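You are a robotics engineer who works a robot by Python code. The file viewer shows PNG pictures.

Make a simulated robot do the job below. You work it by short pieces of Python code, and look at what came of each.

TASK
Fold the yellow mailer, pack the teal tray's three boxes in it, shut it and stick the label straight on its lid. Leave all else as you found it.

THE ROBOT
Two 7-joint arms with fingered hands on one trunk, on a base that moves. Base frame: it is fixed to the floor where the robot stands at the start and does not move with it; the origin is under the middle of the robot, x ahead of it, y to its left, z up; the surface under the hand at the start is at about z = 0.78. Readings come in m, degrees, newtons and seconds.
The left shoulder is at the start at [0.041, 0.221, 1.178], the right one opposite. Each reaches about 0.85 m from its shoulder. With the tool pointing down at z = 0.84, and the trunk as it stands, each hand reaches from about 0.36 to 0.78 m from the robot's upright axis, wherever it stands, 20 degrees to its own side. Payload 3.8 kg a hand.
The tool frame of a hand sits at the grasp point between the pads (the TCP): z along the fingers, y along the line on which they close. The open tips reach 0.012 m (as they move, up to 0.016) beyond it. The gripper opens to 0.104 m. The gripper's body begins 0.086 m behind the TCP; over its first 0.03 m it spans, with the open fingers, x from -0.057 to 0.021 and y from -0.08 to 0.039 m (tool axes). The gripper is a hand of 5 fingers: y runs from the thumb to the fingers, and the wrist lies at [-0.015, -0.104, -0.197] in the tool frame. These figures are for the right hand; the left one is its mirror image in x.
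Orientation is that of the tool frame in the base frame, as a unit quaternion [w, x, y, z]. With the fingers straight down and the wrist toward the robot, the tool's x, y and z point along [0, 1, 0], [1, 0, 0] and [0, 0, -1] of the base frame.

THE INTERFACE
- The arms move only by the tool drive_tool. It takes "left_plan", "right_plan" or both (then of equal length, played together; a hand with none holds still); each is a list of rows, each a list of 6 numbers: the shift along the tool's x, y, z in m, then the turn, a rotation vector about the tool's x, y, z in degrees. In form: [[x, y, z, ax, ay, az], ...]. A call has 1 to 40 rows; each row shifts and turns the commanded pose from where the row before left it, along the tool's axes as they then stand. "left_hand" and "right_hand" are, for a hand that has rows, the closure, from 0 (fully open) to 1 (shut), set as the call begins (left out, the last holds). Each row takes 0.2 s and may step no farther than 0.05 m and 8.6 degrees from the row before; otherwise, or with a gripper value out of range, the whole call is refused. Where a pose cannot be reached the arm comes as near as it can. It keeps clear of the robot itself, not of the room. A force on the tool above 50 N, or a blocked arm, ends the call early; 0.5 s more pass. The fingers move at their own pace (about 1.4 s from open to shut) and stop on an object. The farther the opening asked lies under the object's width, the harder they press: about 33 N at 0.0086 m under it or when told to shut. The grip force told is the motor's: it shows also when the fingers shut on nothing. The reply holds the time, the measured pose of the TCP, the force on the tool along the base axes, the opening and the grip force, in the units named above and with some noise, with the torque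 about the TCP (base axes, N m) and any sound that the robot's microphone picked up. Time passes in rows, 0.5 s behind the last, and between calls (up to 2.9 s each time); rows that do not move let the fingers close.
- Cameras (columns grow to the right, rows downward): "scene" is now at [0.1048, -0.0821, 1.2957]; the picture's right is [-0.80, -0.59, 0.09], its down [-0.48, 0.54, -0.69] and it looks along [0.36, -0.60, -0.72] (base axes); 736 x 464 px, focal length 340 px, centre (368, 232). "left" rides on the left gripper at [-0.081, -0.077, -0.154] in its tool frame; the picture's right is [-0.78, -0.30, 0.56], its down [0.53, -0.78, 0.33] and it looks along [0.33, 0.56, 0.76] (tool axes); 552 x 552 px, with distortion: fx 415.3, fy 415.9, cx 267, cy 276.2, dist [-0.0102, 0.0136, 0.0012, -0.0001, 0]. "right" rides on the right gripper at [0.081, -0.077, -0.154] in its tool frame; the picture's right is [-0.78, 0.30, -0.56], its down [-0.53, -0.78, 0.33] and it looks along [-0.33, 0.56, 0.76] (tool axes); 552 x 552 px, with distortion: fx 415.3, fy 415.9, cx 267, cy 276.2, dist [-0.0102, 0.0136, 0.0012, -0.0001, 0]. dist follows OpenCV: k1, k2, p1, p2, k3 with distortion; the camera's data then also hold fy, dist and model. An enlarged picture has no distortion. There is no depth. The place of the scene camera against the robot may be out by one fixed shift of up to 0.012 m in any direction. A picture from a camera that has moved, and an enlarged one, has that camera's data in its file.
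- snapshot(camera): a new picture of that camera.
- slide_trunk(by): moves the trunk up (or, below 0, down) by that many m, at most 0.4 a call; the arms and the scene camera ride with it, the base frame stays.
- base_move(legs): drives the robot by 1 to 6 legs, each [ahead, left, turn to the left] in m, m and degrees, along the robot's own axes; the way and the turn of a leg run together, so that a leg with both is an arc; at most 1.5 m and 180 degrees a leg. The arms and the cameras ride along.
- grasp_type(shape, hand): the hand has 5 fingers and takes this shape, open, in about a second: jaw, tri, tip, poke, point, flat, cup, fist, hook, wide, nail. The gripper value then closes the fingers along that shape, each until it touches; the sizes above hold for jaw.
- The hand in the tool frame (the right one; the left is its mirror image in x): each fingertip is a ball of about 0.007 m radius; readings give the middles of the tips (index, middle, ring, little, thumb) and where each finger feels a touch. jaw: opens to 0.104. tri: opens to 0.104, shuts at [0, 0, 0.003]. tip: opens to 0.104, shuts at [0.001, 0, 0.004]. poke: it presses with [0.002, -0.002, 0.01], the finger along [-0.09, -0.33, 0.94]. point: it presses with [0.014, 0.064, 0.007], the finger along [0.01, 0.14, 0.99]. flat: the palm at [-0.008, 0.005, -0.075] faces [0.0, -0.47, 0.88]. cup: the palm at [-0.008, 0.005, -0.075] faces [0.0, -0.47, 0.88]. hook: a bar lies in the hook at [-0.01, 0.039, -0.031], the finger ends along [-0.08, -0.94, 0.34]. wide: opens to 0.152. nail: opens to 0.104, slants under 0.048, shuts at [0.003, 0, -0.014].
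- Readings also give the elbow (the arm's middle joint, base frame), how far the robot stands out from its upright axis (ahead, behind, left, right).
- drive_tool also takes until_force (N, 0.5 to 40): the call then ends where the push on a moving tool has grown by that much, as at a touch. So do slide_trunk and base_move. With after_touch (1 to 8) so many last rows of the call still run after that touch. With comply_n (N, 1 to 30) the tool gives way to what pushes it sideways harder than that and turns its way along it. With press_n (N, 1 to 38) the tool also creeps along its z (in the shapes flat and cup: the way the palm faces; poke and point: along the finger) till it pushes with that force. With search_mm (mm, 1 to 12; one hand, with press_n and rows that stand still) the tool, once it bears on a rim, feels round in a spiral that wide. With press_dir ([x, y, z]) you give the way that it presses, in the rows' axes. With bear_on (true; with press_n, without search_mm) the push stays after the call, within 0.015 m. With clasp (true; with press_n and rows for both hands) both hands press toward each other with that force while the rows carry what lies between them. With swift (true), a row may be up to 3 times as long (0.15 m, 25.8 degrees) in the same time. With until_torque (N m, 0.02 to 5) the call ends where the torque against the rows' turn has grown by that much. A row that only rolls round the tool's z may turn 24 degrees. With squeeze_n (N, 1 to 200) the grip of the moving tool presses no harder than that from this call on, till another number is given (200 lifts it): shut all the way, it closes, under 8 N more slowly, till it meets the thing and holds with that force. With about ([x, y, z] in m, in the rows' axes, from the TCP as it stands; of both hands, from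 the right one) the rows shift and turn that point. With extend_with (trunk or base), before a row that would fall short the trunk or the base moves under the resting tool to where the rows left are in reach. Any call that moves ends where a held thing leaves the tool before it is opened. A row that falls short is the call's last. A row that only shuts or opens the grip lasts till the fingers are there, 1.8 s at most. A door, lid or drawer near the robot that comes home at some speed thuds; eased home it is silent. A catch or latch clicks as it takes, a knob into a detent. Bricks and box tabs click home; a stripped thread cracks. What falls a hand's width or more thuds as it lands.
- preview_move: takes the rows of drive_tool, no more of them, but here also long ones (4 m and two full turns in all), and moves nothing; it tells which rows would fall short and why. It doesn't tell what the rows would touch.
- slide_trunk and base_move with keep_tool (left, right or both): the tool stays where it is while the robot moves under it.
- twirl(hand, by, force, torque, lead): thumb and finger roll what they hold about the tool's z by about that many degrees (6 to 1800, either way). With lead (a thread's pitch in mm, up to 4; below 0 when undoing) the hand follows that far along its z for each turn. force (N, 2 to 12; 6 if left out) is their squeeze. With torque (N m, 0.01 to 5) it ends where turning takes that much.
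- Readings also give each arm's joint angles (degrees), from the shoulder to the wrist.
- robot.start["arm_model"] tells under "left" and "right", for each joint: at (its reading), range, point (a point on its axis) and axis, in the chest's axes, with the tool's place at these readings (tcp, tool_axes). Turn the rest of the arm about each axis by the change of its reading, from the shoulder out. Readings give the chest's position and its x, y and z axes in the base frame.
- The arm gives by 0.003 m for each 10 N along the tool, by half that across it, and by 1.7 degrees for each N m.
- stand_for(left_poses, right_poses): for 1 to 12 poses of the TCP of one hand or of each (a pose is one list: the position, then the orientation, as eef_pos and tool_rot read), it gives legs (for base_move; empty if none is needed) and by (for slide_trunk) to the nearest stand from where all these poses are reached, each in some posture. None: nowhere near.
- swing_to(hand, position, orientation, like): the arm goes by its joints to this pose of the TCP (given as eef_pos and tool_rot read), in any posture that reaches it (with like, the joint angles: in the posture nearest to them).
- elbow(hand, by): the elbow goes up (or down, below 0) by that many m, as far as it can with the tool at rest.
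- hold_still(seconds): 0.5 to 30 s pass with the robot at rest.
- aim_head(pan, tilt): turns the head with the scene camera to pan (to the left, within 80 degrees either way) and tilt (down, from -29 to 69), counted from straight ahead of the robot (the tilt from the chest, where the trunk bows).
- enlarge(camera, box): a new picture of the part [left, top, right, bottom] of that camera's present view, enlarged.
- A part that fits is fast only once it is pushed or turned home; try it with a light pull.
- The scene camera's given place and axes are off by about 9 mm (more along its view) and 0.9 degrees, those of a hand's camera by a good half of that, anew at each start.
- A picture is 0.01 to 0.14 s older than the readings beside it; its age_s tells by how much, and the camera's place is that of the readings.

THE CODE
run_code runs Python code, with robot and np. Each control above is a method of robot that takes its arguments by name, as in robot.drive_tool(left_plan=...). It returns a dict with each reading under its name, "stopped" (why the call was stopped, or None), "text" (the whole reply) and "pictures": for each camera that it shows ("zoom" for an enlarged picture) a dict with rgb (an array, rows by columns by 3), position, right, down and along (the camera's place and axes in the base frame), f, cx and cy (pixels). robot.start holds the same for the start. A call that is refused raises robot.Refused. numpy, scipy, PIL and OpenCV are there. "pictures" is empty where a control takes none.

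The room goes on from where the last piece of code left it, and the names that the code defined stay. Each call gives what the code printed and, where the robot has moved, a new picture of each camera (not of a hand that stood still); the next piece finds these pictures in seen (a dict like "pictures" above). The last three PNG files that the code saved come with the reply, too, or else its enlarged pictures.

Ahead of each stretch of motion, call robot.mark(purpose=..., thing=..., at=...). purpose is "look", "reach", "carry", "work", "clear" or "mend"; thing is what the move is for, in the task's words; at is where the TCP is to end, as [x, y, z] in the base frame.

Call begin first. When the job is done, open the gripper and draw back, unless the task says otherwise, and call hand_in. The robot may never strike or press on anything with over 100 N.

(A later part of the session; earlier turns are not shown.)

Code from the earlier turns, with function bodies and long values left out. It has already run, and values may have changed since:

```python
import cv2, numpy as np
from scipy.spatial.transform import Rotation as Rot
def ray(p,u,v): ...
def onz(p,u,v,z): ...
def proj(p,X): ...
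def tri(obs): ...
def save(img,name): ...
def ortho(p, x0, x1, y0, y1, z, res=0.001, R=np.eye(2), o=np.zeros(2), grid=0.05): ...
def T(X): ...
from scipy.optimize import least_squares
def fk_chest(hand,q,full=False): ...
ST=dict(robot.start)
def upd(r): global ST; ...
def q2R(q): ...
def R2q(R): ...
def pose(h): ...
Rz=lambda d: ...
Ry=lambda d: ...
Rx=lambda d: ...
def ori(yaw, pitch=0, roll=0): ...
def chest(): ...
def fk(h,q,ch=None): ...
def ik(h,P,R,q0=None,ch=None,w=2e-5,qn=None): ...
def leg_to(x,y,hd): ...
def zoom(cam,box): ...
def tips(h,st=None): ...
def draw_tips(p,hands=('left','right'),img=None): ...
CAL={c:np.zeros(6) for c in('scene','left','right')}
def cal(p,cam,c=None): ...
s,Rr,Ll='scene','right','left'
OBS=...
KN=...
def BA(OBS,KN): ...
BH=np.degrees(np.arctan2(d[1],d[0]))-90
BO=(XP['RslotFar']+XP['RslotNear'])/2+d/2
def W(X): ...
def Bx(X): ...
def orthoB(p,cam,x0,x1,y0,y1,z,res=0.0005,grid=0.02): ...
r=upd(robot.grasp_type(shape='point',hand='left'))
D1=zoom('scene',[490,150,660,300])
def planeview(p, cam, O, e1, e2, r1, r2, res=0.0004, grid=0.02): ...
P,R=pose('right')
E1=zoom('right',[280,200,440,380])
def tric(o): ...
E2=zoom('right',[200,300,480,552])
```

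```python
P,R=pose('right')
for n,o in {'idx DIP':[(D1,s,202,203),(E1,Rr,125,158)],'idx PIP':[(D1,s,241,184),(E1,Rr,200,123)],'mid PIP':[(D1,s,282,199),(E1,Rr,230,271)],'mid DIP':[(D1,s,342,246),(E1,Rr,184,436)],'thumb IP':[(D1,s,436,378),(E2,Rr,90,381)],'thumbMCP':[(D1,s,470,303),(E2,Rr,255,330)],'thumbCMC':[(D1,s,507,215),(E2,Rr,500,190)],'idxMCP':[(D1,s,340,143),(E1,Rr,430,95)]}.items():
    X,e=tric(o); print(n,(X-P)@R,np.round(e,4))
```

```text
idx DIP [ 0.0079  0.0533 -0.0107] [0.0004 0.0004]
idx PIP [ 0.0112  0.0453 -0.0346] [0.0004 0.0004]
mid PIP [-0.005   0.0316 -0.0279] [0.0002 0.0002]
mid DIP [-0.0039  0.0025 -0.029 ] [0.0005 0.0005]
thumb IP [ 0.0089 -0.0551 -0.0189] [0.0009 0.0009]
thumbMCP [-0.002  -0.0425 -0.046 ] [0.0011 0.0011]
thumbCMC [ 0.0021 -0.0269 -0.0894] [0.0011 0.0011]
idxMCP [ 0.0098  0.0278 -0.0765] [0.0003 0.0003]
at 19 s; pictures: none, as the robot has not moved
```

```python
ZT=0.776; ZM=ZT+0.0015   # bench top, mid plane of board (to be checked by touch)
def caps_hand(shape='open',tips_=None):
    C=[]
    if shape=='open':
        C+=[('i3',(0,.058,.002),(.001,.0533,-.0107),.007),('i2',(.001,.0533,-.0107),(.003,.0453,-.0346),.008),('i1',(.003,.0453,-.0346),(.006,.028,-.0765),.009),
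            ('t3',(.0005,-.059,.002),(0,-.055,-.019),.008),('t2',(0,-.055,-.019),(0,-.0425,-.046),.0095),('t1',(0,-.0425,-.046),(.002,-.027,-.089),.015)]
    if shape=='point':
        C+=[('i3',(.014,.062,.002),(.013,.058,-.011),.007),('i2',(.013,.058,-.011),(.011,.048,-.035),.008),('i1',(.011,.048,-.035),(.006,.028,-.0765),.009),
            ('t3',(.02,.034,-.0275),(.018,.014,-.033),.008),('t2',(.018,.014,-.033),(.012,-.006,-.052),.0095),('t1',(.012,-.006,-.052),(.002,-.027,-.089),.015)]
    if shape=='shut':
        C+=[('i3',(0,.007,.004),(.001,.015,-.007),.007),('i2',(.001,.015,-.007),(.003,.026,-.03),.008),('i1',(.003,.026,-.03),(.006,.028,-.0765),.009),
            ('t3',(0,-.008,.003),(0,-.019,-.015),.008),('t2',(0,-.019,-.015),(0,-.026,-.044),.0095),('t1',(0,-.026,-.044),(.002,-.027,-.089),.015)]
    for x,z,y in((-.012,-.028,.032),(-.029,-.034,.029),(-.045,-.042,.022)):
        C+=[('c',(x,y-.002,z-.048),(x,y,z),.009),('c',(x,y,z),(x,y-.029,z-.001),.008),('c',(x,y-.029,z-.001),(x,y-.036,z-.018),.007)]
    for x in(.006,-.016,-.04): C+=[('palm',(x,.022,-.085),(x,-.035,-.115),.018)]
    C+=[('wrist',(-.015,-.062,-.141),(-.015,-.104,-.197),.043),('cam',(.087,-.087,-.168),(.087,-.087,-.168),.028),('cam',(.08,-.087,-.175),(0,-.09,-.175),.012)]
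    return C
def samples(h,P,R,shape,q=None):
    m=np.array([1 if h=='right' else -1,1,1.]); X=[];rr=[];nm=[]
    for n,a,b,r_ in caps_hand(shape):
        a=np.array(a)*m;b=np.array(b)*m;k=max(2,int(np.linalg.norm(b-a)/0.005)+1)
        for t in np.linspace(0,1,k): X.append(P+R@(a+(b-a)*t));rr.append(r_);nm.append(n)
    return np.array(X),np.array(rr),np.array(nm)
def RA(ax,d): return Rot.from_rotvec(np.array(ax,float)*np.radians(d)).as_matrix()
def panels(f=0,b=0,lid=0,tuck=0,eFR=0,eFL=0,eBR=0,eBL=0,wR=0,wL=0,sR=(0,0,0),sL=(0,0,0)):
    # each panel: origin, e1 (along hinge), e2 (away from hinge), polygon; n = inner normal
    out={}; z=np.array([0,0,1.]); 
    def child(o,e1,e2,n,ang):
        c,s_=np.cos(np.radians(ang)),np.sin(np.radians(ang)); return o,e1,c*e2+s_*n,c*n-s_*e2
    rect=lambda w,l:[(-w,0),(w,0),(w,l),(-w,l)]
    ex,ey=np.array([1.,0,0]),np.array([0,1.,0]); O=np.array([0,0,ZM])
    out['base']=(O-0.0715*ex,ey,ex,z,rect(.1145,.143))
    for nm,sg,ang,eR,eL in(('front',-1,f,eFR,eFL),('back',1,b,eBR,eBL)):
        o,e1,e2,n=child(O+sg*0.0715*ex,ey,sg*ex,z,ang); out[nm]=(o,e1,e2,n,rect(.111,.0778))
        for sn,sy,ea in(('R',-1,eR),('L',1,eL)):
            out['ear'+nm[0].upper()+sn]=child(o+sy*.111*ey,e2,sy*ey,n,ea)+([(.003,0),(.076,0),(.075,.043),(.061,.068),(.006,.068)],)
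    o,e1,e2,n,_=out['back']; o,e1,e2,n=child(o+.0783*e2,e1,e2,n,lid); out['lid']=(o,e1,e2,n,rect(.103,.139))
    out['tuck']=child(o+.139*e2,e1,e2,n,tuck)+([(-.098,0),(.098,0),(.098,.055),(.085,.072),(-.085,.072),(-.098,.055)],)
    for sn,sy,wa in(('R',-1,wR),('L',1,wL)):
        out['wing'+sn]=child(o+sy*.103*ey,e2,sy*ey,n,wa)+([(.003,0),(.133,0),(.11,.068),(.063,.068),(.035,.052),(.016,.033),(.006,.015)],)
    for sn,sy,a in(('R',-1,sR),('L',1,sL)):
        o,e1,e2,n=child(O+sy*.1145*ey,ex,sy*ey,z,a[0]); out['out'+sn]=(o,e1,e2,n,rect(.0735,.0785))
        o,e1,e2,n=child(o+.0785*e2,e1,e2,n,a[1]); out['strip'+sn]=(o,e1,e2,n,rect(.069,.007))
        o,e1,e2,n=child(o+.007*e2,e1,e2,n,a[2]); out['in'+sn]=(o,e1,e2,n,[(-.069,0),(.069,0),(.065,.0745),(-.065,.0745)])
    return out
def pdist(X,pan):
    o,e1,e2,n,poly=pan; D=X-o; uv=np.c_[D@e1,D@e2]; hh=D@n; poly=np.array(poly); dm=np.full(len(X),9.); sg=[]
    for a,b in zip(poly,np.roll(poly,-1,0)):
        t=np.clip((uv-a)@(b-a)/((b-a)@(b-a)),0,1); dm=np.minimum(dm,np.linalg.norm(uv-a-t[:,None]*(b-a),axis=1))
        sg.append((b-a)[0]*(uv-a)[:,1]-(b-a)[1]*(uv-a)[:,0])
    sg=np.array(sg); ins=(sg>=0).all(0)|(sg<=0).all(0); dm[ins]=0
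    return np.hypot(dm,hh)-0.0015
def tabdist(X):
    # bench top slab in the box frame of the start
    Xw=W(X); Y=(Xw-BO0)@Rz(BH0); dx=np.maximum(-0.130+0.02*Y[:,1]-Y[:,0],0); dy=np.maximum(-0.31-Y[:,1],0); dz=np.maximum(np.maximum(Y[:,2]-ZT,ZT-0.03-Y[:,2]),0)
    return np.sqrt(dx**2+dy**2+dz**2)
BO0,BH0=BO.copy(),BH
def clear(h,P,R,shape,pans,skip=(),thr=0.012):
    X,rr,nm=samples(h,P,R,shape); out={}
    for k,d in [(k,pdist(X,p)) for k,p in pans.items()]+[('bench',tabdist(X))]:
        d=d-rr
        for part in set(nm):
            if part in skip: continue
            v=d[nm==part].min()
            if v<thr: out[part+'-'+k]=round(v*1000)
    return dict(sorted(out.items(),key=lambda kv:kv[1]))
def handgap(PL,RL,sl,PR,RR,sr):
    X,r1,n1=samples('left',PL,RL,sl);Y,r2,n2=samples('right',PR,RR,sr)
    D=np.linalg.norm(X[:,None]-Y[None],axis=2)-r1[:,None]-r2[None]; i,j=np.unravel_index(D.argmin(),D.shape); return round(D.min()*1000),str(n1[i]),str(n2[j])
IDX=np.array([0,.058,.002]); THB=np.array([0,-.059,.002]); PTL=np.array([-.0139,.0619,.0017])
def at(X,R,pt): return np.array(X,float)-R@pt, R           # pose in box frame that puts tool point pt at X
def toW(PR): return W(PR[0]),Rz(BH)@PR[1]
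def toB(PR): return Bx(PR[0]),Rz(-BH)@PR[1]
def rel(A,B):
    return np.r_[A[1].T@(B[0]-A[0]),np.degrees(Rot.from_matrix(A[1].T@B[1]).as_rotvec())].tolist()
def prev(**kw):
    a={}
    for h,keys in kw.items():
        ps=[pose(h)]+[toW(k) for k in keys]; a[h+'_plan']=[rel(p,q) for p,q in zip(ps[:-1],ps[1:])]
    t=robot.preview_move(**a)['text']; return ' | '.join(l for l in t.split('\n') if 'fingertips' not in l)
def ikB(h,PR,q0=None):
    P,R=toW(PR); q,e,ea=ik(h,P,R,ST[h+'_joint angles'] if q0 is None else q0); return q.round(0),round(e*1000,1),round(ea,1)
for yaw,pit,rol in[(40,30,0),(55,25,0),(60,20,-15),(70,20,-20),(45,15,0),(80,10,-30)]:
    R=ori(yaw,pit,rol); k=at([-0.147,-0.04,0.755],R,IDX); d=R@np.array([0,.33,.94])
    print(yaw,pit,rol,'slant',round(np.degrees(np.arctan2(d[0],-d[2]))),ikB('right',k),clear('right',*k,'open',panels()),prev(right=[at([-0.18,-0.06,0.80],R,IDX),k]))
for yaw,pit,rol in[(-60,10,0),(-75,15,0),(-90,20,0)]:
    R=ori(yaw,pit,rol); k=at([0.0,0.05,0.786],R,PTL)
    print(yaw,pit,rol,ikB('left',k),clear('left',*k,'point',panels(f=115)),prev(left=[k]))
```

```text
40 30 0 slant 42 (array([-32.,  35., -21., 122.,  51.,  -8., -41.]), np.float64(0.0), np.float64(0.0)) {'c-front': -1, 'c-earFR': 1, 'i2-front': 5, 'i3-front': 7, 'i3-bench': 9, 'i1-front': 12} every row is in reach
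55 25 0 slant 29 (array([-28.,  26.,  -9., 120.,  71., -38., -66.]), np.float64(0.0), np.float64(0.0)) {'c-earFR': -9, 'c-front': -8, 'c-bench': -1, 'i2-front': 1, 'i3-front': 5, 'i1-front': 6, 'i3-bench': 9} every row is in reach
60 20 -15 slant 35 (array([-28.,  36., -17., 126.,  44., -26., -48.]), np.float64(0.0), np.float64(0.0)) {'c-front': -3, 'i2-front': 3, 'c-earFR': 3, 'i3-front': 6, 'i3-bench': 9, 'i1-front': 11} every row is in reach
70 20 -20 slant 35 (array([-23.,  43., -20., 124.,  58., -23., -62.]), np.float64(0.0), np.float64(0.0)) {'c-front': -4, 'c-earFR': 0, 'i2-front': 3, 'i3-front': 6, 'i3-bench': 9, 'i1-front': 10, 'c-bench': 10} every row is in reach
45 15 0 slant 26 (array([-29.,  26., -14., 130.,  35., -40., -30.]), np.float64(0.0), np.float64(0.0)) {'c-front': -5, 'i2-front': -1, 'c-earFR': 1, 'i3-front': 4, 'i1-front': 7, 'i3-bench': 9, 'c-bench': 11} every row is in reach
80 10 -30 slant 36 (array([-20.,  44., -23., 127.,  42., -30., -59.]), np.float64(0.0), np.float64(0.0)) {'c-front': -2, 'i2-front': 4, 'i3-front': 6, 'c-earFR': 6, 'i3-bench': 9, 'i1-front': 11} every row is in reach
-60 10 0 (array([ 14.,  28., -20., 103.,  59., -62., -41.]), np.float64(0.0), np.float64(0.0)) {'t1-earFL': -15, 't1-front': -4, 'i3-base': 0, 't2-earFL': 0, 't2-front': 1, 'i3-bench': 3, 'palm-front': 4, 'palm-earFL': 6, 'i2-base': 11} every row is in reach
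-75 15 0 (array([ 21.,  23., -16.,  89.,  72., -72., -65.]), np.float64(0.0), np.float64(0.0)) {'i3-base': 0, 'i3-bench': 3, 't1-earFL': 6, 'i2-base': 10, 'palm-earFL': 12} every row is in reach
-90 20 0 (array([ 32.,  19., -17.,  69.,  81., -83., -85.]), np.float64(0.0), np.float64(0.0)) {'i3-base': 0, 'i3-bench': 3, 'c-base': 8, 'c-outL': 8, 'i2-base': 10, 'c-bench': 11} every row is in reach
at 24 s; pictures: scene
```

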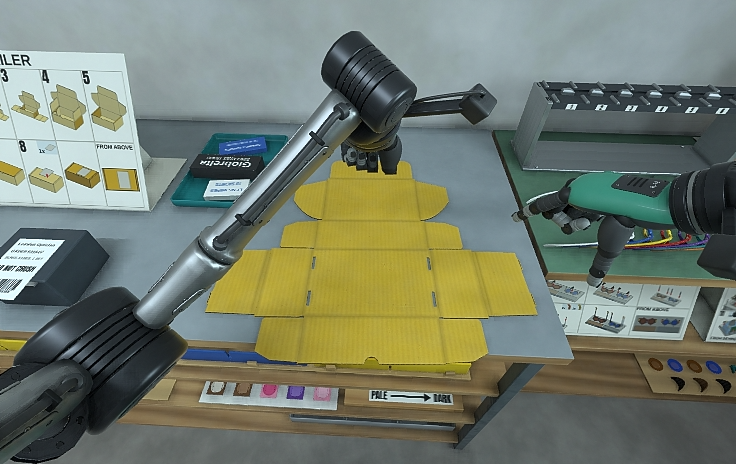

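```python
for yaw,pit,rol in[(30,30,0),(35,30,-10),(40,30,-10),(25,30,0),(45,28,-15),(30,35,-5)]:
    R=ori(yaw,pit,rol); k=at([-0.146,-0.045,0.757],R,IDX); d=R@np.array([0,.33,.94])
    cam=k[0]+R@np.array([.087,-.087,-.168])
    print(yaw,pit,rol,'slant',round(np.degrees(np.arctan2(d[0],-d[2]))),ikB('right',k)[0],clear('right',*k,'open',panels()),prev(right=[at([-0.18,-0.06,0.80],R,IDX),k]),cam.round(3))
for yaw,pit,rol in[(-75,12,0),(-80,12,0),(-70,5,0),(-80,15,-10)]:
  for X in([0.0,0.05,0.786],[-0.02,0.085,0.786],[-0.005,0.085,0.786]):
    R=ori(yaw,pit,rol); k=at(X,R,PTL)
    print(yaw,pit,rol,X,ikB('left',k)[0],clear('left',*k,'point',panels(f=115),skip=('i3','i2')),clear('left',*k,'point',panels(f=90,b=112),skip=('i3','i2')))
```

```text
30 30 0 slant 45 [-40.  18. -15. 123.  41. -10. -42.] {'i2-front': 3, 'i3-front': 5, 'i3-bench': 8, 'c-front': 9, 'c-earFR': 12} every row is in reach [-0.372 -0.075  0.832]
35 30 -10 slant 48 [-42.  14. -16. 123.  33.  -8. -46.] {'i2-front': 4, 'i3-front': 5, 'i3-bench': 8, 'c-front': 11} right hand would fall short: row 1 (row 1: joint 4 at its end (1 is at the shoulder); short by 0.166 m and 14.0 degrees; another posture of the arm reaches the last pose; with extend_with the robot looks for a place from which the rows are in reach) [-0.377 -0.066  0.816]
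40 30 -10 slant 47 [-38.  23. -17. 123.  38.  -8. -45.] {'i2-front': 4, 'i3-front': 5, 'c-front': 7, 'i3-bench': 8, 'c-earFR': 9} every row is in reach [-0.375 -0.086  0.816]
25 30 0 slant 47 [-43.  10. -15. 124.  36.  -9. -43.] {'i2-front': 4, 'i3-front': 5, 'i3-bench': 8} right hand would fall short: row 1 (row 1: joint 4 at its end (1 is at the shoulder); short by 0.17 m and 14.0 degrees; another posture of the arm reaches the last pose; with extend_with the robot looks for a place from which the rows are in reach) [-0.374 -0.055  0.832]
45 28 -15 slant 46 [-38.  23. -16. 124.  34. -11. -47.] {'i2-front': 4, 'i3-front': 5, 'c-front': 5, 'i3-bench': 8, 'c-earFR': 9} every row is in reach [-0.374 -0.092  0.814]
30 35 -5 slant 52 [-40.  20. -19. 119.  38.   2. -43.] {'i2-front': 5, 'i3-front': 6, 'i3-bench': 8} right hand would fall short: row 1 (row 1: joint 4 at its end (1 is at the shoulder); short by 0.156 m and 15.0 degrees; another posture of the arm reaches the last pose; with extend_with the robot looks for a place from which the rows are in reach) [-0.38  -0.063  0.806]
-75 12 0 [0.0, 0.05, 0.786] [ 21.  18. -12.  90.  64. -78. -64.] {'t1-earFL': 6} {'palm-wingL': -19, 'c-earBL': -10, 'c-wingL': -8, 'c-back': -4, 'palm-earBL': -4, 'palm-back': -3, 'palm-lid': -3, 'wrist-wingL': 0, 'c-lid': 2}
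-75 12 0 [-0.02, 0.085, 0.786] [ 16.  19.  -6.  94.  65. -81. -67.] {'t1-earFL': -10, 't2-earFL': -1, 'palm-earFL': 1, 'i1-earFL': 4, 't3-earFL': 7, 'i1-front': 10, 't3-front': 11} {'palm-wingL': 1, 'c-wingL': 6, 'c-earBL': 10, 'palm-earBL': 11}
-75 12 0 [-0.005, 0.085, 0.786] [ 20.  26. -14.  90.  72. -75. -65.] {'t1-earFL': 5} {'c-earBL': -5, 'palm-wingL': -5, 'palm-earBL': 0, 'c-wingL': 4}
-80 12 0 [0.0, 0.05, 0.786] [ 24.  16. -11.  85.  65. -82. -70.] {} {'palm-wingL': -15, 'c-back': -10, 'c-earBL': -9, 'wrist-wingL': -7, 'palm-back': -6, 'palm-lid': -6, 'c-wingL': -6, 'palm-earBL': -5, 'c-lid': -4}
-80 12 0 [-0.02, 0.085, 0.786] [ 20.  23. -11.  89.  71. -81. -70.] {'t1-earFL': -2, 'palm-earFL': 5, 't2-earFL': 5, 'i1-earFL': 8, 't3-earFL': 11} {'palm-wingL': -4, 'c-wingL': 1, 'c-earBL': 4, 'palm-earBL': 6}
-80 12 0 [-0.005, 0.085, 0.786] [ 22.  17.  -6.  85.  66. -85. -73.] {'t1-earFL': 12} {'c-earBL': -10, 'palm-wingL': -7, 'palm-earBL': -3, 'c-wingL': 0}
-70 5 0 [0.0, 0.05, 0.786] [ 22.  24. -20.  96.  60. -74. -50.] {'t1-earFL': 1, 't1-front': 5, 't2-earFL': 9, 't2-front': 11} {'palm-wingL': -19, 'palm-lid': -10, 'c-wingL': -10, 'wrist-wingL': -9, 'c-earBL': -7, 'c-back': -6, 'c-lid': -1, 'palm-back': 1, 'palm-earBL': 3}
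-70 5 0 [-0.02, 0.085, 0.786] [ 17.  30. -17. 100.  64. -74. -52.] {'t1-earFL': -16, 't2-earFL': -9, 't3-earFL': 2, 'i1-front': 4, 'i1-earFL': 4, 'palm-earFL': 6, 't3-front': 7, 'palm-front': 12} {'palm-wingL': -1, 'c-wingL': 3}
-70 5 0 [-0.005, 0.085, 0.786] [ 20.  26. -15.  96.  63. -76. -53.] {'t1-earFL': -3, 't2-earFL': 5} {'palm-wingL': -13, 'c-wingL': -6, 'c-earBL': -2, 'palm-earBL': 6}
-80 15 -10 [0.0, 0.05, 0.786] [ 32.  19. -18.  72.  77. -83. -69.] {'c-base': 9, 'c-outL': 9, 'c-bench': 12} {'palm-wingL': -13, 'c-back': -10, 'palm-back': -9, 'palm-earBL': -9, 'c-earBL': -9, 'palm-lid': -5, 'c-wingL': -2, 'c-lid': 0, 'wrist-wingL': 3, 'c-base': 9, 'c-outL': 9, 'c-bench': 12}
-80 15 -10 [-0.02, 0.085, 0.786] [ 27.  21. -12.  77.  77. -87. -71.] {'c-outL': 9, 't1-earFL': 10, 'c-bench': 12} {'palm-earBL': -13, 'c-earBL': -8, 'palm-wingL': 5, 'c-outL': 9, 'c-wingL': 11, 'c-bench': 12}
-80 15 -10 [-0.005, 0.085, 0.786] [ 30.  20. -12.  73.  75. -88. -72.] {'c-outL': 9, 'c-bench': 12} {'palm-earBL': -11, 'c-earBL': -10, 'palm-wingL': 1, 'c-wingL': 9, 'c-outL': 9, 'c-bench': 12}
at 27 s; pictures: scene
```

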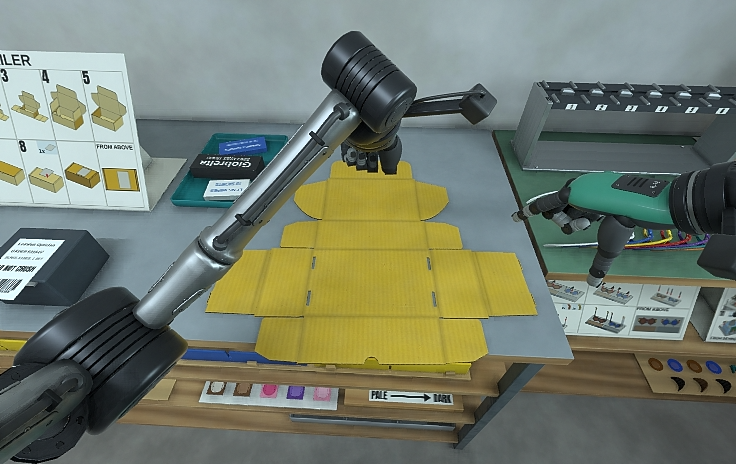

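```python
from scipy.spatial.transform import Slerp
CMD={}
def cur(h):
    m=pose(h)
    if h in CMD and np.linalg.norm(CMD[h][0]-m[0])<0.012: return CMD[h]
    return m
def mix(A,B,t,pt):
    R=A[1]@Rot.from_rotvec(t*Rot.from_matrix(A[1].T@B[1]).as_rotvec()).as_matrix()
    X=(1-t)*(A[0]+A[1]@pt)+t*(B[0]+B[1]@pt); return X-R@pt,R
def dense(ps,pt,rnd):
    out=[ps[0]]; n=len(ps); A=ps[0]
    for i in range(1,n):
        if i<n-1 and rnd>0:
            l1=np.linalg.norm(ps[i][0]+ps[i][1]@pt-ps[i-1][0]-ps[i-1][1]@pt)+1e-9; l2=np.linalg.norm(ps[i+1][0]+ps[i+1][1]@pt-ps[i][0]-ps[i][1]@pt)+1e-9
            a=mix(ps[i],ps[i-1],min(0.5,rnd/l1),pt); b=mix(ps[i],ps[i+1],min(0.5,rnd/l2),pt)
            out+=[mix(A,a,t,pt) for t in np.linspace(0,1,13)[1:]]
            out+=[mix(mix(a,ps[i],t,pt),mix(ps[i],b,t,pt),t,pt) for t in np.linspace(0,1,9)[1:]]; A=b
        else:
            out+=[mix(A,ps[i],t,pt) for t in np.linspace(0,1,13)[1:]]; A=ps[i]
    return out
def timed(D,v,w):
    c=[0]
    for a,b in zip(D[:-1],D[1:]):
        r_=rel(a,b); c.append(c[-1]+max(np.linalg.norm(r_[:3])/v,np.linalg.norm(r_[3:])/w,1e-6))
    return np.array(c)
def resample(D,c,n,pt,ease=True):
    wts=np.ones(n)
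    if ease and n>=5: wts[0]=wts[-1]=0.4; wts[1]=wts[-2]=0.8
    ss=np.cumsum(wts)/wts.sum()*c[-1]; out=[]
    for x in ss:
        i=min(max(np.searchsorted(c,x),1),len(c)-1); out.append(mix(D[i-1],D[i],min(1,(x-c[i-1])/(c[i]-c[i-1])),pt))
    return out
def plan(left=None,right=None,v=0.18,w=38,rnd=0.03,ptl=None,ptr=None,nmin=1,ease=True):
    K={h:k for h,k in(('left',left),('right',right)) if k is not None}; pt={'left':np.zeros(3) if ptl is None else ptl,'right':np.zeros(3) if ptr is None else ptr}
    D={h:dense([cur(h)]+[toW(x) for x in k],pt[h],rnd) for h,k in K.items()}; c={h:timed(D[h],v,w) for h in K}
    n=max(nmin,max(int(np.ceil(c[h][-1]/0.2)) for h in K)); n+=2 if (ease and n>=3) else 0
    return {h:resample(D[h],c[h],n,pt[h],ease) for h in K}
def rows_of(h,ps):
    ps=[cur(h)]+list(ps); return [rel(a,b) for a,b in zip(ps[:-1],ps[1:])]
def brief(r,hs=('left','right')):
    t='t=%.1f stop=%s'%(r['time'],r['stopped'])
    for h in hs:
        P,R=toB(pose(h)); tp=P+np.array(r[h+'_fingertips'])@R.T
        t+='\n %s tcp%s idx%s thb%s F%s w=%.4f g=%.1f q=%s'%(h[0],P,tp[0],tp[4],(np.array(r[h+'_ft_force'])@Rz(BH)).round(1),r[h+'_gripper_width'],r[h+'_grasp_force'],np.round(r[h+'_joint angles']).astype(int).tolist())
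    known=('time','left_eef','right_eef','left_tool','right_tool','left_ft','right_ft','left_wrist','right_wrist','left_grip','right_grip','left_grasp','right_grasp','left_shape','right_shape','left_fingertips','right_fingertips','left_joint','right_joint','left_elbow','right_elbow','trunk travel','robot x','stands out','chest','head pan')
    t+=''.join('\n  >'+l for l in r['text'].split('\n') if not l.startswith(known))
    print(t)
def run(PL,still=0,quiet=False,**kw):
    n=len(next(iter(PL.values()))); i=0
    while i<n:
        j=min(n,i+40-still); a={h+'_plan':rows_of(h,ps[i:j])+[[0]*6]*(still if j==n else 0) for h,ps in PL.items()}
        r=upd(robot.drive_tool(**a,**kw))
        for h,ps in PL.items():
            if r['stopped'] or any(k in kw for k in('press_n','comply_n')): CMD.pop(h,None)
            else: CMD[h]=ps[j-1]
        if r['stopped']: break
        i=j
    if not quiet: brief(r,list(PL))
    return r
def pvw(PL):
    a={h+'_plan':rows_of(h,ps[:40]) for h,ps in PL.items()}
    t=robot.preview_move(**a)['text']; return '%d rows: '%len(next(iter(PL.values())))+' | '.join(l for l in t.split('\n') if 'fingertips' not in l)
def chk(PL,shapes,pans,skip=(),thr=0.008):
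    worst={}
    for h,ps in PL.items():
        for i,p in enumerate(ps):
            pn=pans(i/(max(1,len(ps)-1))) if callable(pans) else pans
            for k,v in clear(h,*toB(p),shapes[h],pn,skip,thr).items():
                if v<worst.get(h[0]+':'+k,(99,))[0]: worst[h[0]+':'+k]=(v,i)
    n=len(next(iter(PL.values())))
    g=min(handgap(*toB(PL['left'][i] if 'left' in PL else pose('left')),shapes['left'],*toB(PL['right'][i] if 'right' in PL else pose('right')),shapes['right'])+(i,) for i in range(n))
    return 'near: %s gap: %s'%(dict(sorted(worst.items(),key=lambda kv:kv[1])),g)
RH=ori(-78,10); RF=ori(32,26)
PL=plan(left=[at([0.0,0.055,0.83],RH,PTL),at([0.0,0.055,0.797],RH,PTL)],right=[at([-0.15,-0.10,0.85],RF,IDX),at([-0.175,-0.055,0.79],RF,IDX),at([-0.168,-0.05,0.756],RF,IDX),at([-0.146,-0.045,0.755],RF,IDX)],ptl=PTL,ptr=IDX,v=0.15,rnd=0.015)
print(pvw(PL)); print(chk(PL,{'left':'point','right':'open'},panels()))
```

```text
14 rows: right hand would fall short: row 6, 7, 8 (row 6: joint 4 at its end (1 is at the shoulder); short by 0.028 m and 2.0 degrees; another posture of the arm reaches the last pose; with extend_with the robot looks for a place from which the rows are in reach)
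near: {'r:i2-front': (3, 13), 'r:i3-front': (6, 13), 'r:c-front': (6, 13)} gap: (121, 'cam', 'palm', 0)
at 29 s; pictures: scene
```

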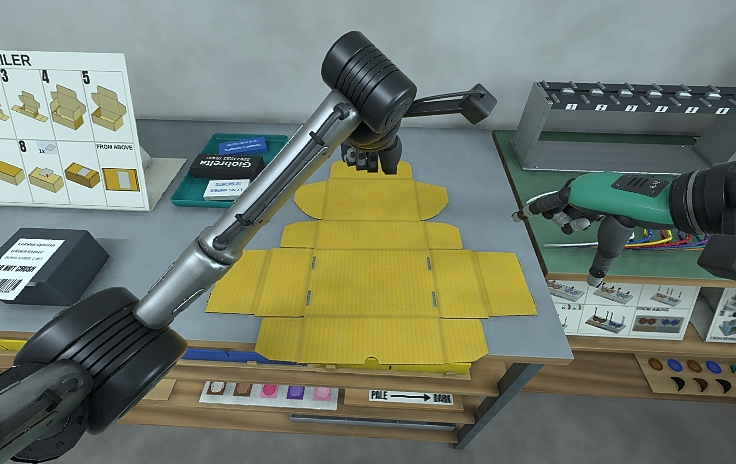

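```python
def wallpt(phi,rho,sg=-1,off=0.0085):
    c,s_=np.cos(np.radians(phi)),np.sin(np.radians(phi))
    return np.array([sg*(0.0715+rho*c+off*s_),ZM+rho*s_-off*c])
RF=ori(36,27)
appr=[at([-0.135,-0.13,0.835],ori(40,25),IDX),at([-0.170,-0.06,0.785],RF,IDX),at([-0.166,-0.052,0.756],RF,IDX),at([-0.146,-0.045,0.755],RF,IDX)]
arc=[at([-0.1455,-0.045,0.77],RF,IDX)]
for phi,rho in[(20,0.072),(35,0.069),(50,0.067),(65,0.066),(80,0.066),(97,0.066)]:
    x,z=wallpt(phi,rho); arc.append(at([x,-0.045,z],RF,IDX))
for k in arc:
    X,rr,nm=samples('right',*k,'open')
    for ph in range(130,-1,-1):
        pn=panels(f=ph); d=np.min([pdist(X,pn[n])-rr for n in('front','earFR')],0)
        if d.min()<0: break
    print((k[0]+k[1]@IDX).round(3),ph,nm[d.argmin()],clear('right',*k,'open',{},thr=0.02),ikB('right',k)[0])
PL=plan(left=[at([0.0,0.055,0.83],RH,PTL),at([0.0,0.055,0.797],RH,PTL)],right=appr,ptl=PTL,ptr=IDX,v=0.15,rnd=0.015)
print(pvw(PL)); print(chk(PL,{'left':'point','right':'open'},panels()))
print(prev(right=appr+arc))
```

```text
[-0.146 -0.045  0.77 ] 7 i2 {'i3-bench': 8, 'i2-bench': 15} [-38.  22. -13. 128.  42. -19. -40.]
[-0.142 -0.045  0.794] 23 i2 {'i3-bench': 14} [-39.  21. -11. 132.  39. -24. -37.]
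[-0.133 -0.045  0.81 ] 37 i2 {} [-38.  20. -10. 134.  37. -27. -35.]
[-0.121 -0.045  0.823] 50 i2 {} [-36.  19. -10. 136.  36. -31. -32.]
[-0.107 -0.045  0.834] 65 i3 {} [-32.  19. -10. 136.  35. -34. -30.]
[-0.091 -0.045  0.841] 80 i3 {} [-29.  19. -10. 135.  34. -37. -27.]
[-0.072 -0.045  0.844] 97 i3 {} [-24.  19. -10. 133.  34. -39. -26.]
14 rows: every row is in reach
near: {'r:c-front': (2, 13), 'r:i2-front': (3, 13), 'r:c-earFR': (4, 13), 'r:i3-front': (6, 13)} gap: (123, 'cam', 'palm', 0)
every row is in reach
at 32 s; pictures: scene
```

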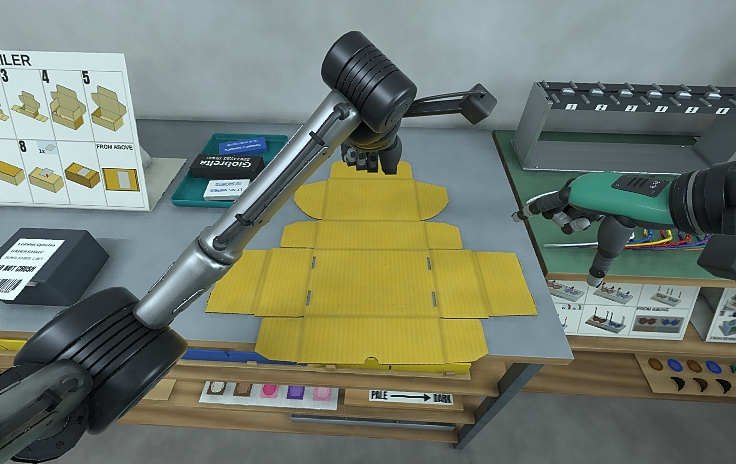

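```python
RF=ori(32,27,-3)
appr=[at([-0.135,-0.13,0.835],ori(40,25),IDX),at([-0.170,-0.06,0.785],RF,IDX),at([-0.163,-0.048,0.756],RF,IDX)]
PL=plan(left=[at([0.0,0.055,0.83],RH,PTL),at([0.0,0.055,0.797],RH,PTL)],right=appr,ptl=PTL,ptr=IDX,v=0.15,rnd=0.015)
t=pvw(PL); print(t); print(chk(PL,{'left':'point','right':'open'},panels()))
assert 'short' not in t
robot.mark(purpose='reach',thing='yellow mailer: base and front wall',at=PL['right'][-1][0].tolist())
r=run(PL)
def tdir(h,dB): return (cur(h)[1].T@(Rz(BH)@np.array(dB,float))).tolist()
def shift(h,dB,n=1):
    P,R=cur(h); d=Rz(BH)@np.array(dB,float); return [(P+d*(i+1)/n,R) for i in range(n)]
robot.mark(purpose='work',thing='hold the mailer base down',at=(pose('left')[0]-[0,0,0.011]).tolist())
r=run({'left':shift('left',[0,0,-0.018],6)},until_force=3)
```

```text
14 rows: every row is in reach
near: {} gap: (123, 'cam', 'palm', 0)
t=37.3 stop=None
 l tcp[0.0012 0.1185 0.7887] idx[0.0005 0.0594 0.7963] thb[-0.0104  0.0898  0.8206] F[ 0.1 -0.2 -0.1] w=0.0000 g=0.1 q=[32, 36, -33, 89, 82, -66, -60]
 r tcp[-0.2061 -0.0766  0.7285] idx[-0.1614 -0.0492  0.7533] thb[-0.2506 -0.1045  0.6997] F[ 0.6  0.8 -0.4] w=0.0976 g=0.1 q=[-44, 13, -13, 126, 42, -15, -51]
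  >left joints allow a turn about the tool's z of: [130.0, -170.0]
  >right joints allow a turn about the tool's z of: [20.0, -290.0]
t=38.8 stop=stopped in row 5 (left hand): the force on the tool changed by as much as was asked; the commanded pose now lies on the row's line, as far along as the tool got
 l tcp[0.0012 0.1189 0.7786] idx[0.0014 0.0564 0.7898] thb[-0.0104  0.0901  0.8105] F[-0.2  0.6  0. ] w=0.0963 g=0.1 q=[32, 35, -34, 88, 82, -65, -61]
  >left joints allow a turn about the tool's z of: [130.0, -170.0]
  >stopped in row 5 (left hand): the force on the tool changed by as much as was asked; the commanded pose now lies on the row's line, as far along as the tool got
at 39 s; pictures: scene, right, left
```

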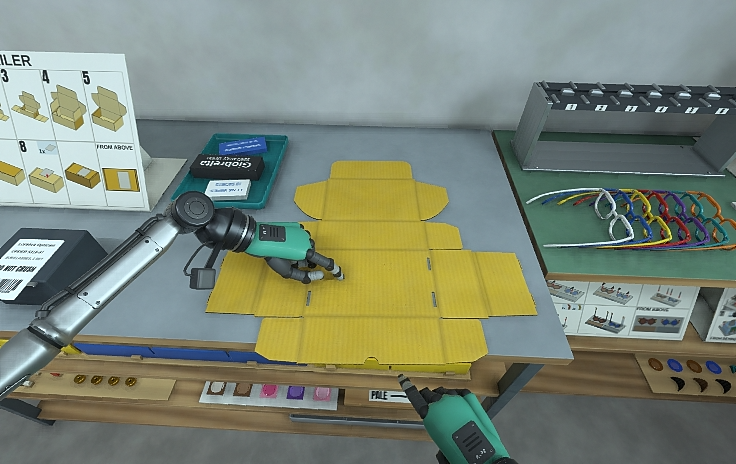

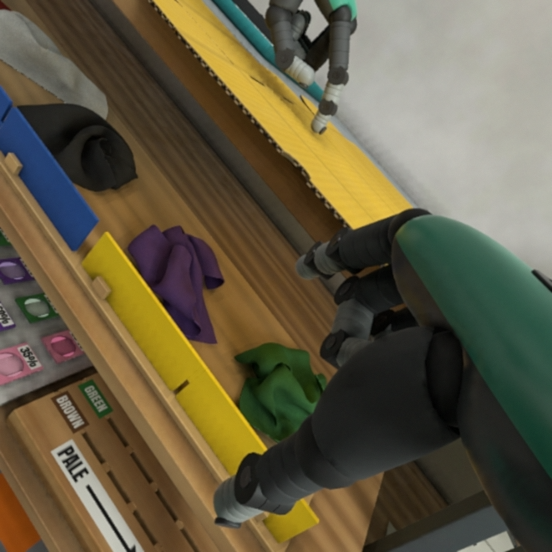

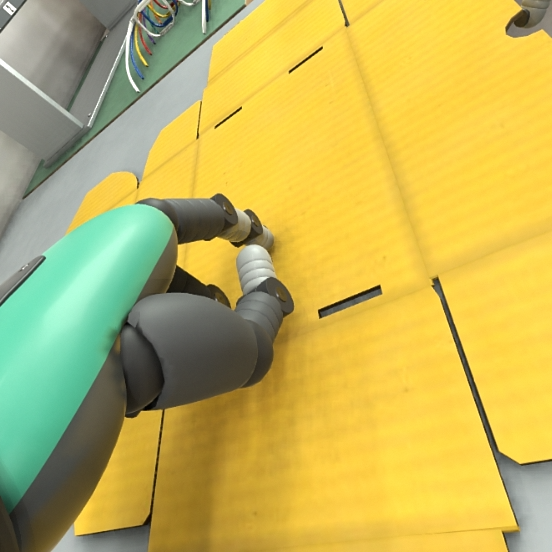

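```python
print(r['text'])
print({k:v for k,v in r.items() if k.startswith('left')})
G1=zoom('right',[250,40,390,180])
G2=zoom('scene',[270,230,390,310])
```

```text
time: 38.8
left_eef_pos: [0.4698, -0.4409, 0.7786]
left_tool_rot: [0.087, 0.995, -0.055, -0.003]
left_ft_force: [0.0, 0.6, 0.0]
left_wrist_torque: [0.0, 0.0, 0.04]
left_gripper_width: 0.0963
left_grasp_force: 0.1
left_shape: point
left_fingertips: [[-0.0126, 0.0622, -0.0005], [0.0104, -0.0076, -0.0577], [0.0258, -0.0085, -0.0628], [0.0371, -0.0098, -0.0671], [-0.0171, 0.0309, -0.027]]
left_joint angles: [31.6, 34.8, -33.5, 87.6, 81.5, -65.3, -60.7]
left_elbow: [0.2501, -0.0946, 0.9623]
right_eef_pos: [0.2119, -0.5621, 0.728]
right_tool_rot: [0.164, 0.604, 0.761, 0.17]
right_ft_force: [-0.4, 0.1, 0.7]
right_wrist_torque: [0.02, 0.0, -0.01]
right_gripper_width: 0.0976
right_grasp_force: 0.0
right_shape: nail
right_fingertips: [[-0.0003, 0.058, 0.0019], [-0.0086, -0.0038, -0.0472], [-0.0242, -0.007, -0.0558], [-0.0362, -0.0089, -0.0617], [0.0, -0.0599, 0.0016]]
right_joint angles: [-44.2, 13.2, -12.6, 126.0, 42.5, -14.6, -50.9]
right_elbow: [-0.2737, -0.613, 0.975]
left joints allow a turn about the tool's z of: [130.0, -170.0]
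trunk travel left (down, up): [-0.255, 0.202]
robot x, y, heading: [-0.0272, -0.3913, -18.5]
stands out: [0.553, 0.355, 0.453, 0.346]
chest position: [-0.0291, -0.396, 1.1829]
chest axes: [[0.9432, -0.3141, -0.108], [0.316, 0.9488, 0.0], [0.1025, -0.0341, 0.9941]]
head pan, tilt: [0.0, 42.0]
stopped in row 5 (left hand): the force on the tool changed by as much as was asked; the commanded pose now lies on the row's line, as far along as the tool got
{'left_eef_pos': [0.4698, -0.4409, 0.7786], 'left_tool_rot': [0.087, 0.995, -0.055, -0.003], 'left_ft_force': [0.0, 0.6, 0.0], 'left_wrist_torque': [0.0, 0.0, 0.04], 'left_gripper_width': 0.0963, 'left_grasp_force': 0.1, 'left_shape': 'point', 'left_fingertips': [[-0.0126, 0.0622, -0.0005], [0.0104, -0.0076, -0.0577], [0.0258, -0.0085, -0.0628], [0.0371, -0.0098, -0.0671], [-0.0171, 0.0309, -0.027]], 'left_joint angles': [31.6, 34.8, -33.5, 87.6, 81.5, -65.3, -60.7], 'left_elbow': [0.2501, -0.0946, 0.9623], "left joints allow a turn about the tool's z of": [130.0, -170.0]}
at 41 s; pictures: 077_zoom.png, 078_zoom.png
```

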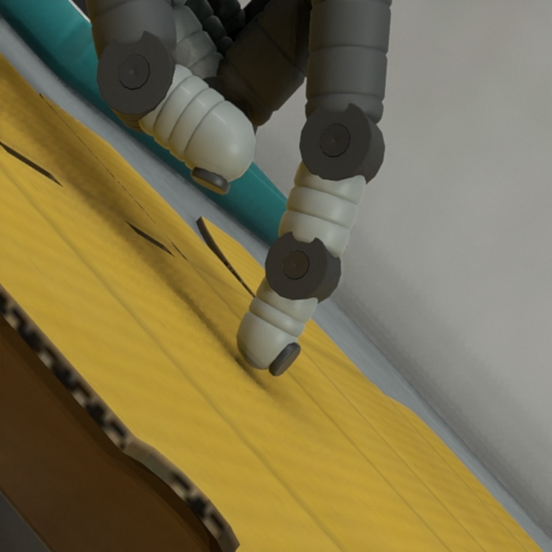

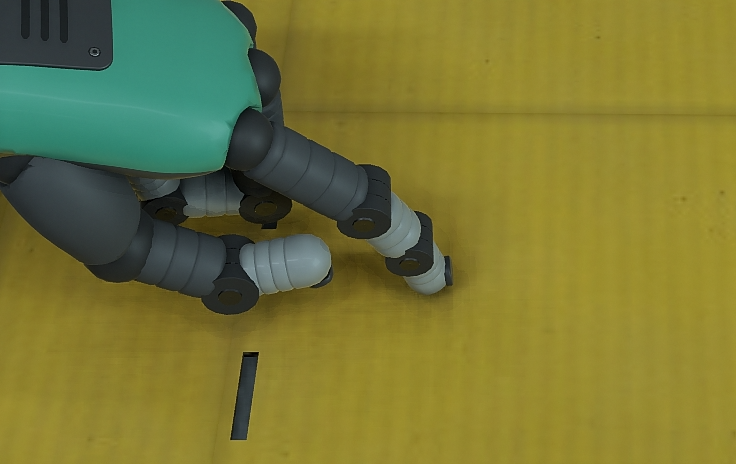

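```python
tl=tips('left')
KN+=[(G1,Rr,267,343,tl[0]),(G1,Rr,221,149,tl[4]),(G2,s,428,273,tl[0]),(G2,s,304,262,tl[4])]
FLAT={'RslotFar':.7825,'RslotNear':.7825,'LslotFar':.7825,'backRtop':.783,'backLtop':.783,'lidR':.783,'lidL':.783}
def BA(OBS,KN,FLAT):
    names=list(OBS); cams=['scene','left','right']
    X0=np.array([tri([(cal(p,c),u,v) for p,c,u,v in OBS[n]])[0] for n in names])
    def f(x):
        C={c:x[6*i:6*i+6] for i,c in enumerate(cams)}; X=x[18:].reshape(-1,3); res=[]
        for i,c in enumerate(cams):
            k=1 if c=='scene' else 0.7
            res+=list(C[c][:3]/(0.007*k))+list(C[c][3:]/np.radians(0.7*k))
        for n,Xi in zip(names,X):
            if n in FLAT: res.append((Xi[2]-FLAT[n])/0.0007)
            for p,c,u,v in OBS[n]:
                q=cal(p,c,C[c]); d=(Xi-q['position'])@q['along']
                res+=list((proj(q,Xi)[0]-[u,v])/np.hypot(1.0,0.0003*p['f']/d))
        for p,c,u,v,Xi in KN:
            q=cal(p,c,C[c]); d=(Xi-q['position'])@q['along']
            res+=list((proj(q,Xi)[0]-[u,v])/(0.001*p['f']/d))
        return np.array(res)
    so=least_squares(f,np.r_[np.concatenate([CAL[c] for c in cams]),X0.ravel()],loss='soft_l1',x_scale=0.01)
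    for i,c in enumerate(cams): CAL[c]=so.x[6*i:6*i+6]; print(c,(CAL[c][:3]*1000).round(1),np.degrees(CAL[c][3:]).round(2))
    r_=f(so.x); print('rms',np.sqrt(np.mean(r_**2)),'max',abs(r_).max()); print(r_[-2*len(KN):].round(1))
    return dict(zip(names,so.x[18:].reshape(-1,3)))
XP=BA(OBS,KN,FLAT)
d=XP['LslotFar']-XP['RslotFar']; BH=np.degrees(np.arctan2(d[1],d[0]))-90
BO=(XP['RslotFar']+XP['RslotNear'])/2+d/2; BO[2]=0; print(BH,BO); BO0,BH0=BO.copy(),BH
for n,X in XP.items(): print(n,Bx(X))
ZT=0.7795; ZM=ZT+0.0015
CMD.clear()
r=run({'left':[pose('left')]*4},press_n=15,press_dir=tdir('left',[0,0,-1]),bear_on=True)
```

```text
scene [2.5 9.3 0.1] [ 1.   -0.53 -0.77]
left [-5.8 -1.5 -4.4] [-0.02 -0.11 -0.05]
right [-6.9 -1.1 -2.9] [ 0.53 -0.09 -0.44]
rms 0.5551785410174568 max 2.277601265915773
[ 0.1  1.  -0.   0.   0.9  1.1  0.3 -0.6  0.3  0.7 -0.  -0.1  0.4  0.5 -0.6 -1.   0.4  0.3 -0.5  0.4  0.   1.5 -0.2 -0.9  2.3  1.   1.1 -0.   0.  -2.1 -0.3
 -1.5 -1.1 -0.8 -0.3 -0.2]
-17.932186538545636 [ 0.4307 -0.5529  0.    ]
RinFar [ 0.0621 -0.2732  0.7866]
RinNear [-0.0649 -0.2737  0.783 ]
RoutNear [-0.0714 -0.1927  0.7803]
RoutFar [ 0.0743 -0.1923  0.7805]
RslotFar [ 0.0377 -0.1072  0.7825]
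RslotNear [-0.0377 -0.1072  0.7825]
LslotFar [0.0377 0.1072 0.7826]
RearB1 [ 0.1315 -0.1775  0.7831]
RearB2 [ 0.1457 -0.1528  0.7814]
Rwing2 [ 0.2112 -0.1707  0.7831]
Rwing1 [ 0.2556 -0.1705  0.7841]
lidR [ 0.2872 -0.1024  0.7829]
lidL [0.2882 0.1024 0.7829]
Lwing2 [0.2107 0.1705 0.7835]
LearB1 [0.1313 0.1768 0.7841]
LearB2 [0.1452 0.1522 0.7824]
LoutFar [0.0719 0.1916 0.7832]
RearF [-0.0777 -0.1778  0.7821]
backRtop [ 0.1489 -0.1103  0.7829]
backLtop [0.1489 0.1102 0.7832]
old_innear [-0.0645  0.2772  0.7834]
t=44.3 stop=None
 l tcp[0.0036 0.1173 0.773 ] idx[0.0024 0.0524 0.7858] thb[-0.0083  0.0894  0.8056] F[-0.7  4.8 12.2] w=0.0000 g=0.0 q=[31, 34, -33, 86, 83, -64, -64]
  >left_mean force: [0.7, 3.33, 8.36]
  >left_still pressing with: 15
  >left_touch: [[-0.0136, 0.0632, 0.0025], -, -, -, -]
  >right_mean force: [0.0, 0.11, 0.19]
  >left joints allow a turn about the tool's z of: [130.0, -160.0]
at 44 s; pictures: scene, left
```

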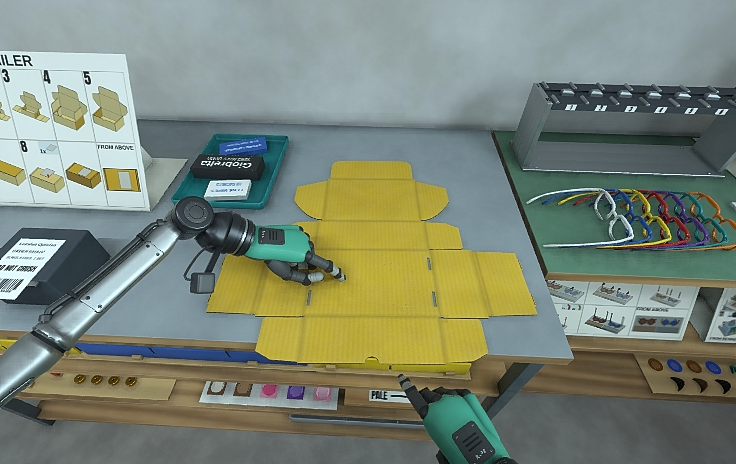

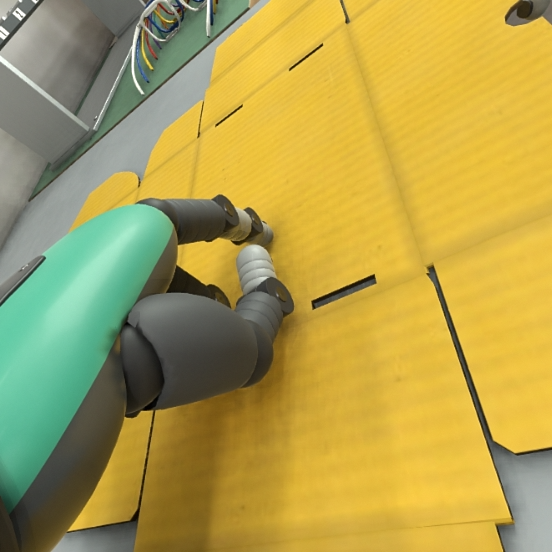

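```python
ZT=0.7785; ZM=ZT+0.0015
arc=[at([-0.147,-0.045,0.758],RF,IDX),at([-0.1455,-0.045,0.773],RF,IDX)]
for phi,rho in[(20,0.072),(35,0.069),(50,0.067),(65,0.066),(80,0.066),(93,0.066),(105,0.066)]:
    x,z=wallpt(phi,rho); arc.append(at([x,-0.045,z],RF,IDX))
PL=plan(right=arc,ptr=IDX,v=0.05,rnd=0.006)
t=pvw(PL); print(t); assert 'short' not in t
robot.mark(purpose='work',thing='fold up the front wall of the mailer',at=PL['right'][-1][0].tolist())
r=run(PL,still=3)
```

```text
18 rows: every row is in reach
t=51.0 stop=None
 r tcp[-0.1077 -0.0735  0.8222] idx[-0.0672 -0.0479  0.8413] thb[-0.1519 -0.1012  0.7937] F[-4.1  0.7  0.1] w=0.0917 g=0.0 q=[-25, 12, -12, 134, 22, -39, -24]
  >left_mean force: [3.35, -2.75, 14.95]
  >left_still pressing with: 15
  >left_touch: [[-0.0135, 0.0624, 0.004], -, -, -, -]
  >right_mean force: [-3.16, 2.01, -0.18]
  >right_touch: [[-0.0049, 0.0556, 0.0094], -, -, -, -]
  >right joints allow a turn about the tool's z of: [10.0, -290.0]
at 51 s; pictures: scene, right, left
```

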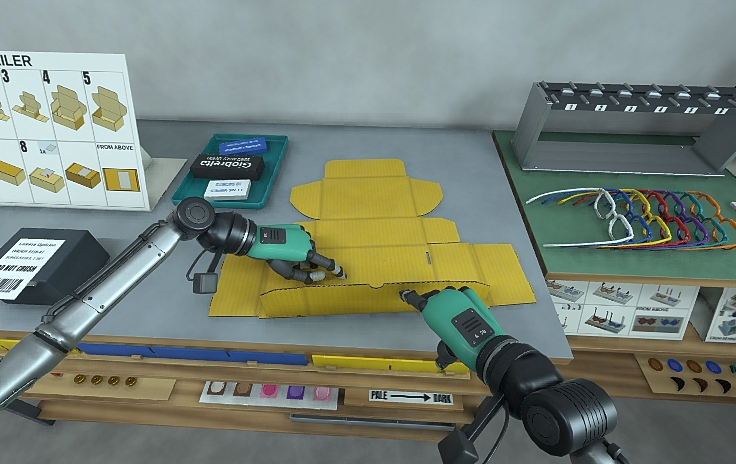

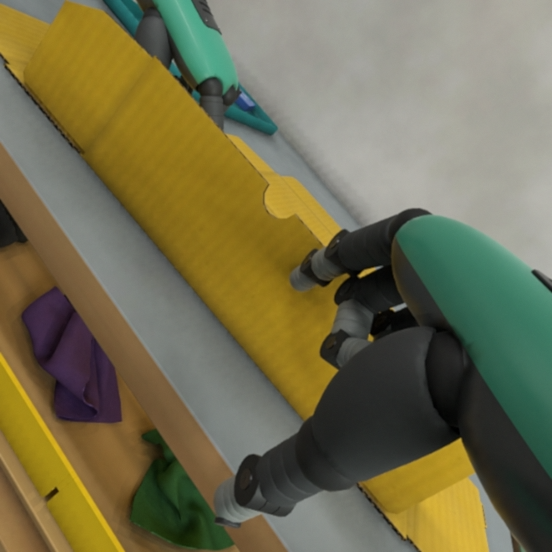

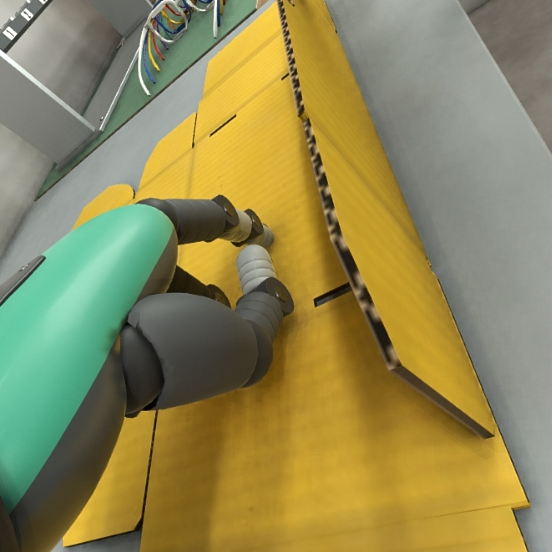

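```python
ANG=dict(f=90,b=0,lid=0,tuck=0,eFR=0,eFL=0,eBR=0,eBL=0,wR=0,wL=0,sR0=0,sR1=0,sR2=0,sL0=0,sL1=0,sL2=0)
def PAN(**kw):
    a=dict(ANG); a.update(kw); sR=tuple(a.pop('sR%d'%i) for i in range(3)); sL=tuple(a.pop('sL%d'%i) for i in range(3))
    return panels(sR=sR,sL=sL,**a)
def mpt(pn,name,u,v,side=1):
    o,e1,e2,n,_=pn[name]; return o+u*e1+v*e2+side*0.0015*n
SLOT={'RF':('base',-.1072,.1092),'RN':('base',-.1072,.0338),'LF':('base',.1072,.1092),'LN':('base',.1072,.0338)}
def fit(obs,free=(),pose_free=True,apply=True):
    global BO,BH
    def f(x):
        pn=PAN(**dict(zip(free,x[3:]))); res=[]
        for p,c,u,v,m in obs:
            X=mpt(pn,*m)@Rz(BH+x[2]).T+BO+[x[0],x[1],0]; q=cal(p,c); d=(X-q['position'])@q['along']
            res+=list((proj(q,X)[0]-[u,v])*d/p['f']*1000)
        k=0.01 if pose_free else 1e3
        return np.r_[res,k*x[0]*1000,k*x[1]*1000,k*x[2]]
    so=least_squares(f,np.r_[0,0,0,[ANG[k] for k in free]],x_scale=np.r_[.001,.001,1,np.ones(len(free))],loss='soft_l1',f_scale=1.5)
    x=so.x; print('moved',(np.r_[x[:2],0]@Rz(BH)*1000).round(1)[:2],'turn %.2f'%x[2],{k:round(float(v),1) for k,v in zip(free,x[3:])},'res mm',np.hypot(*f(x)[:-3].reshape(-1,2).T).round(1))
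    if apply: BO=BO+[x[0],x[1],0]; BH=BH+x[2]; ANG.update({k:float(v) for k,v in zip(free,x[3:])})
def overlay(p,cam,name=None,only=None,scale=1):
    img=np.ascontiguousarray(p['rgb']).copy()
    if scale!=1: img=cv2.resize(img,None,fx=scale,fy=scale,interpolation=cv2.INTER_CUBIC)
    q=cal(p,cam); pn=PAN()
    def line(a,b,col):
        X=W(np.linspace(a,b,8)); ok=(X-q['position'])@q['along']>0.03; uv=(proj(q,X)+0.5)*scale-0.5
        for i in range(7):
            if ok[i] and ok[i+1] and abs(uv[i:i+2]).max()<3000: cv2.line(img,tuple((uv[i]*8).astype(int)),tuple((uv[i+1]*8).astype(int)),col,1,cv2.LINE_AA,3)
    for k,(o,e1,e2,n,poly) in pn.items():
        if only and not k.startswith(tuple(only)): continue
        V=[o+a*e1+b*e2 for a,b in poly]
        for a,b in zip(V,V[1:]+V[:1]): line(a,b,(255,0,0) if not k.startswith('ear') else (0,0,255))
    for m in SLOT.values(): line(mpt(pn,m[0],m[1],m[2]-.015),mpt(pn,m[0],m[1],m[2]+.015),(0,255,255))
    if name: save(img,name)
    return img
H1=zoom('scene',[190,140,560,380]); H2=seen['left']; H3=seen['right']
```

```text
at 53 s; pictures: 084_zoom.png
```

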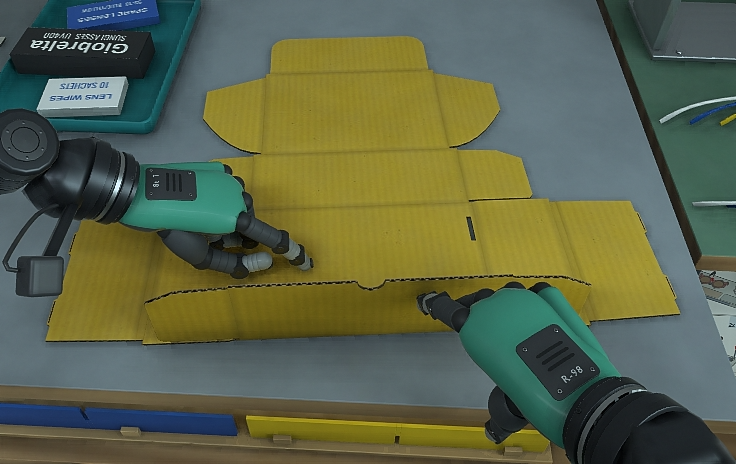

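```python
fit([(H1,s,470.5,229,SLOT['RF']),(H1,s,268,73,('lid',.103,.139)),(H1,s,432,70,('lid',-.103,.139)),(H1,s,680,314,('inR',-.065,.0745)),(H1,s,630,201,('inR',.065,.0745)),(H1,s,46,340,('inL',-.065,.0745)),(H1,s,142,343,('outL',-.0735,.0785)),
 (H1,s,357,281,('front',.011,.0778,0)),(H1,s,385,281,('front',-.011,.0778,0)),(H1,s,146,303,('earFL',.061,.068,0)),(H1,s,590,285,('earFR',.061,.068,0)),
 (H2,Ll,394,366,('earFL',.061,.068,0)),(H2,Ll,487,436,('earFL',.006,.068,0)),(H2,Ll,223,126,SLOT['RF'])],free=('f','eFL','eFR'))
save(np.hstack([overlay(H2,'left'),overlay(H3,'right')]),'o1.png'); overlay(H1,'scene','o2.png');
```

```text
moved [ 8.5 -3.6] turn 3.20 {'f': 90.8, 'eFL': 1.3, 'eFR': -0.2} res mm [1.2 2.2 2.1 1.4 0.3 1.4 1.  0.5 0.4 2.6 2.2 1.9 1.7 1.4]
at 53 s; pictures: o1.png, o2.png
```

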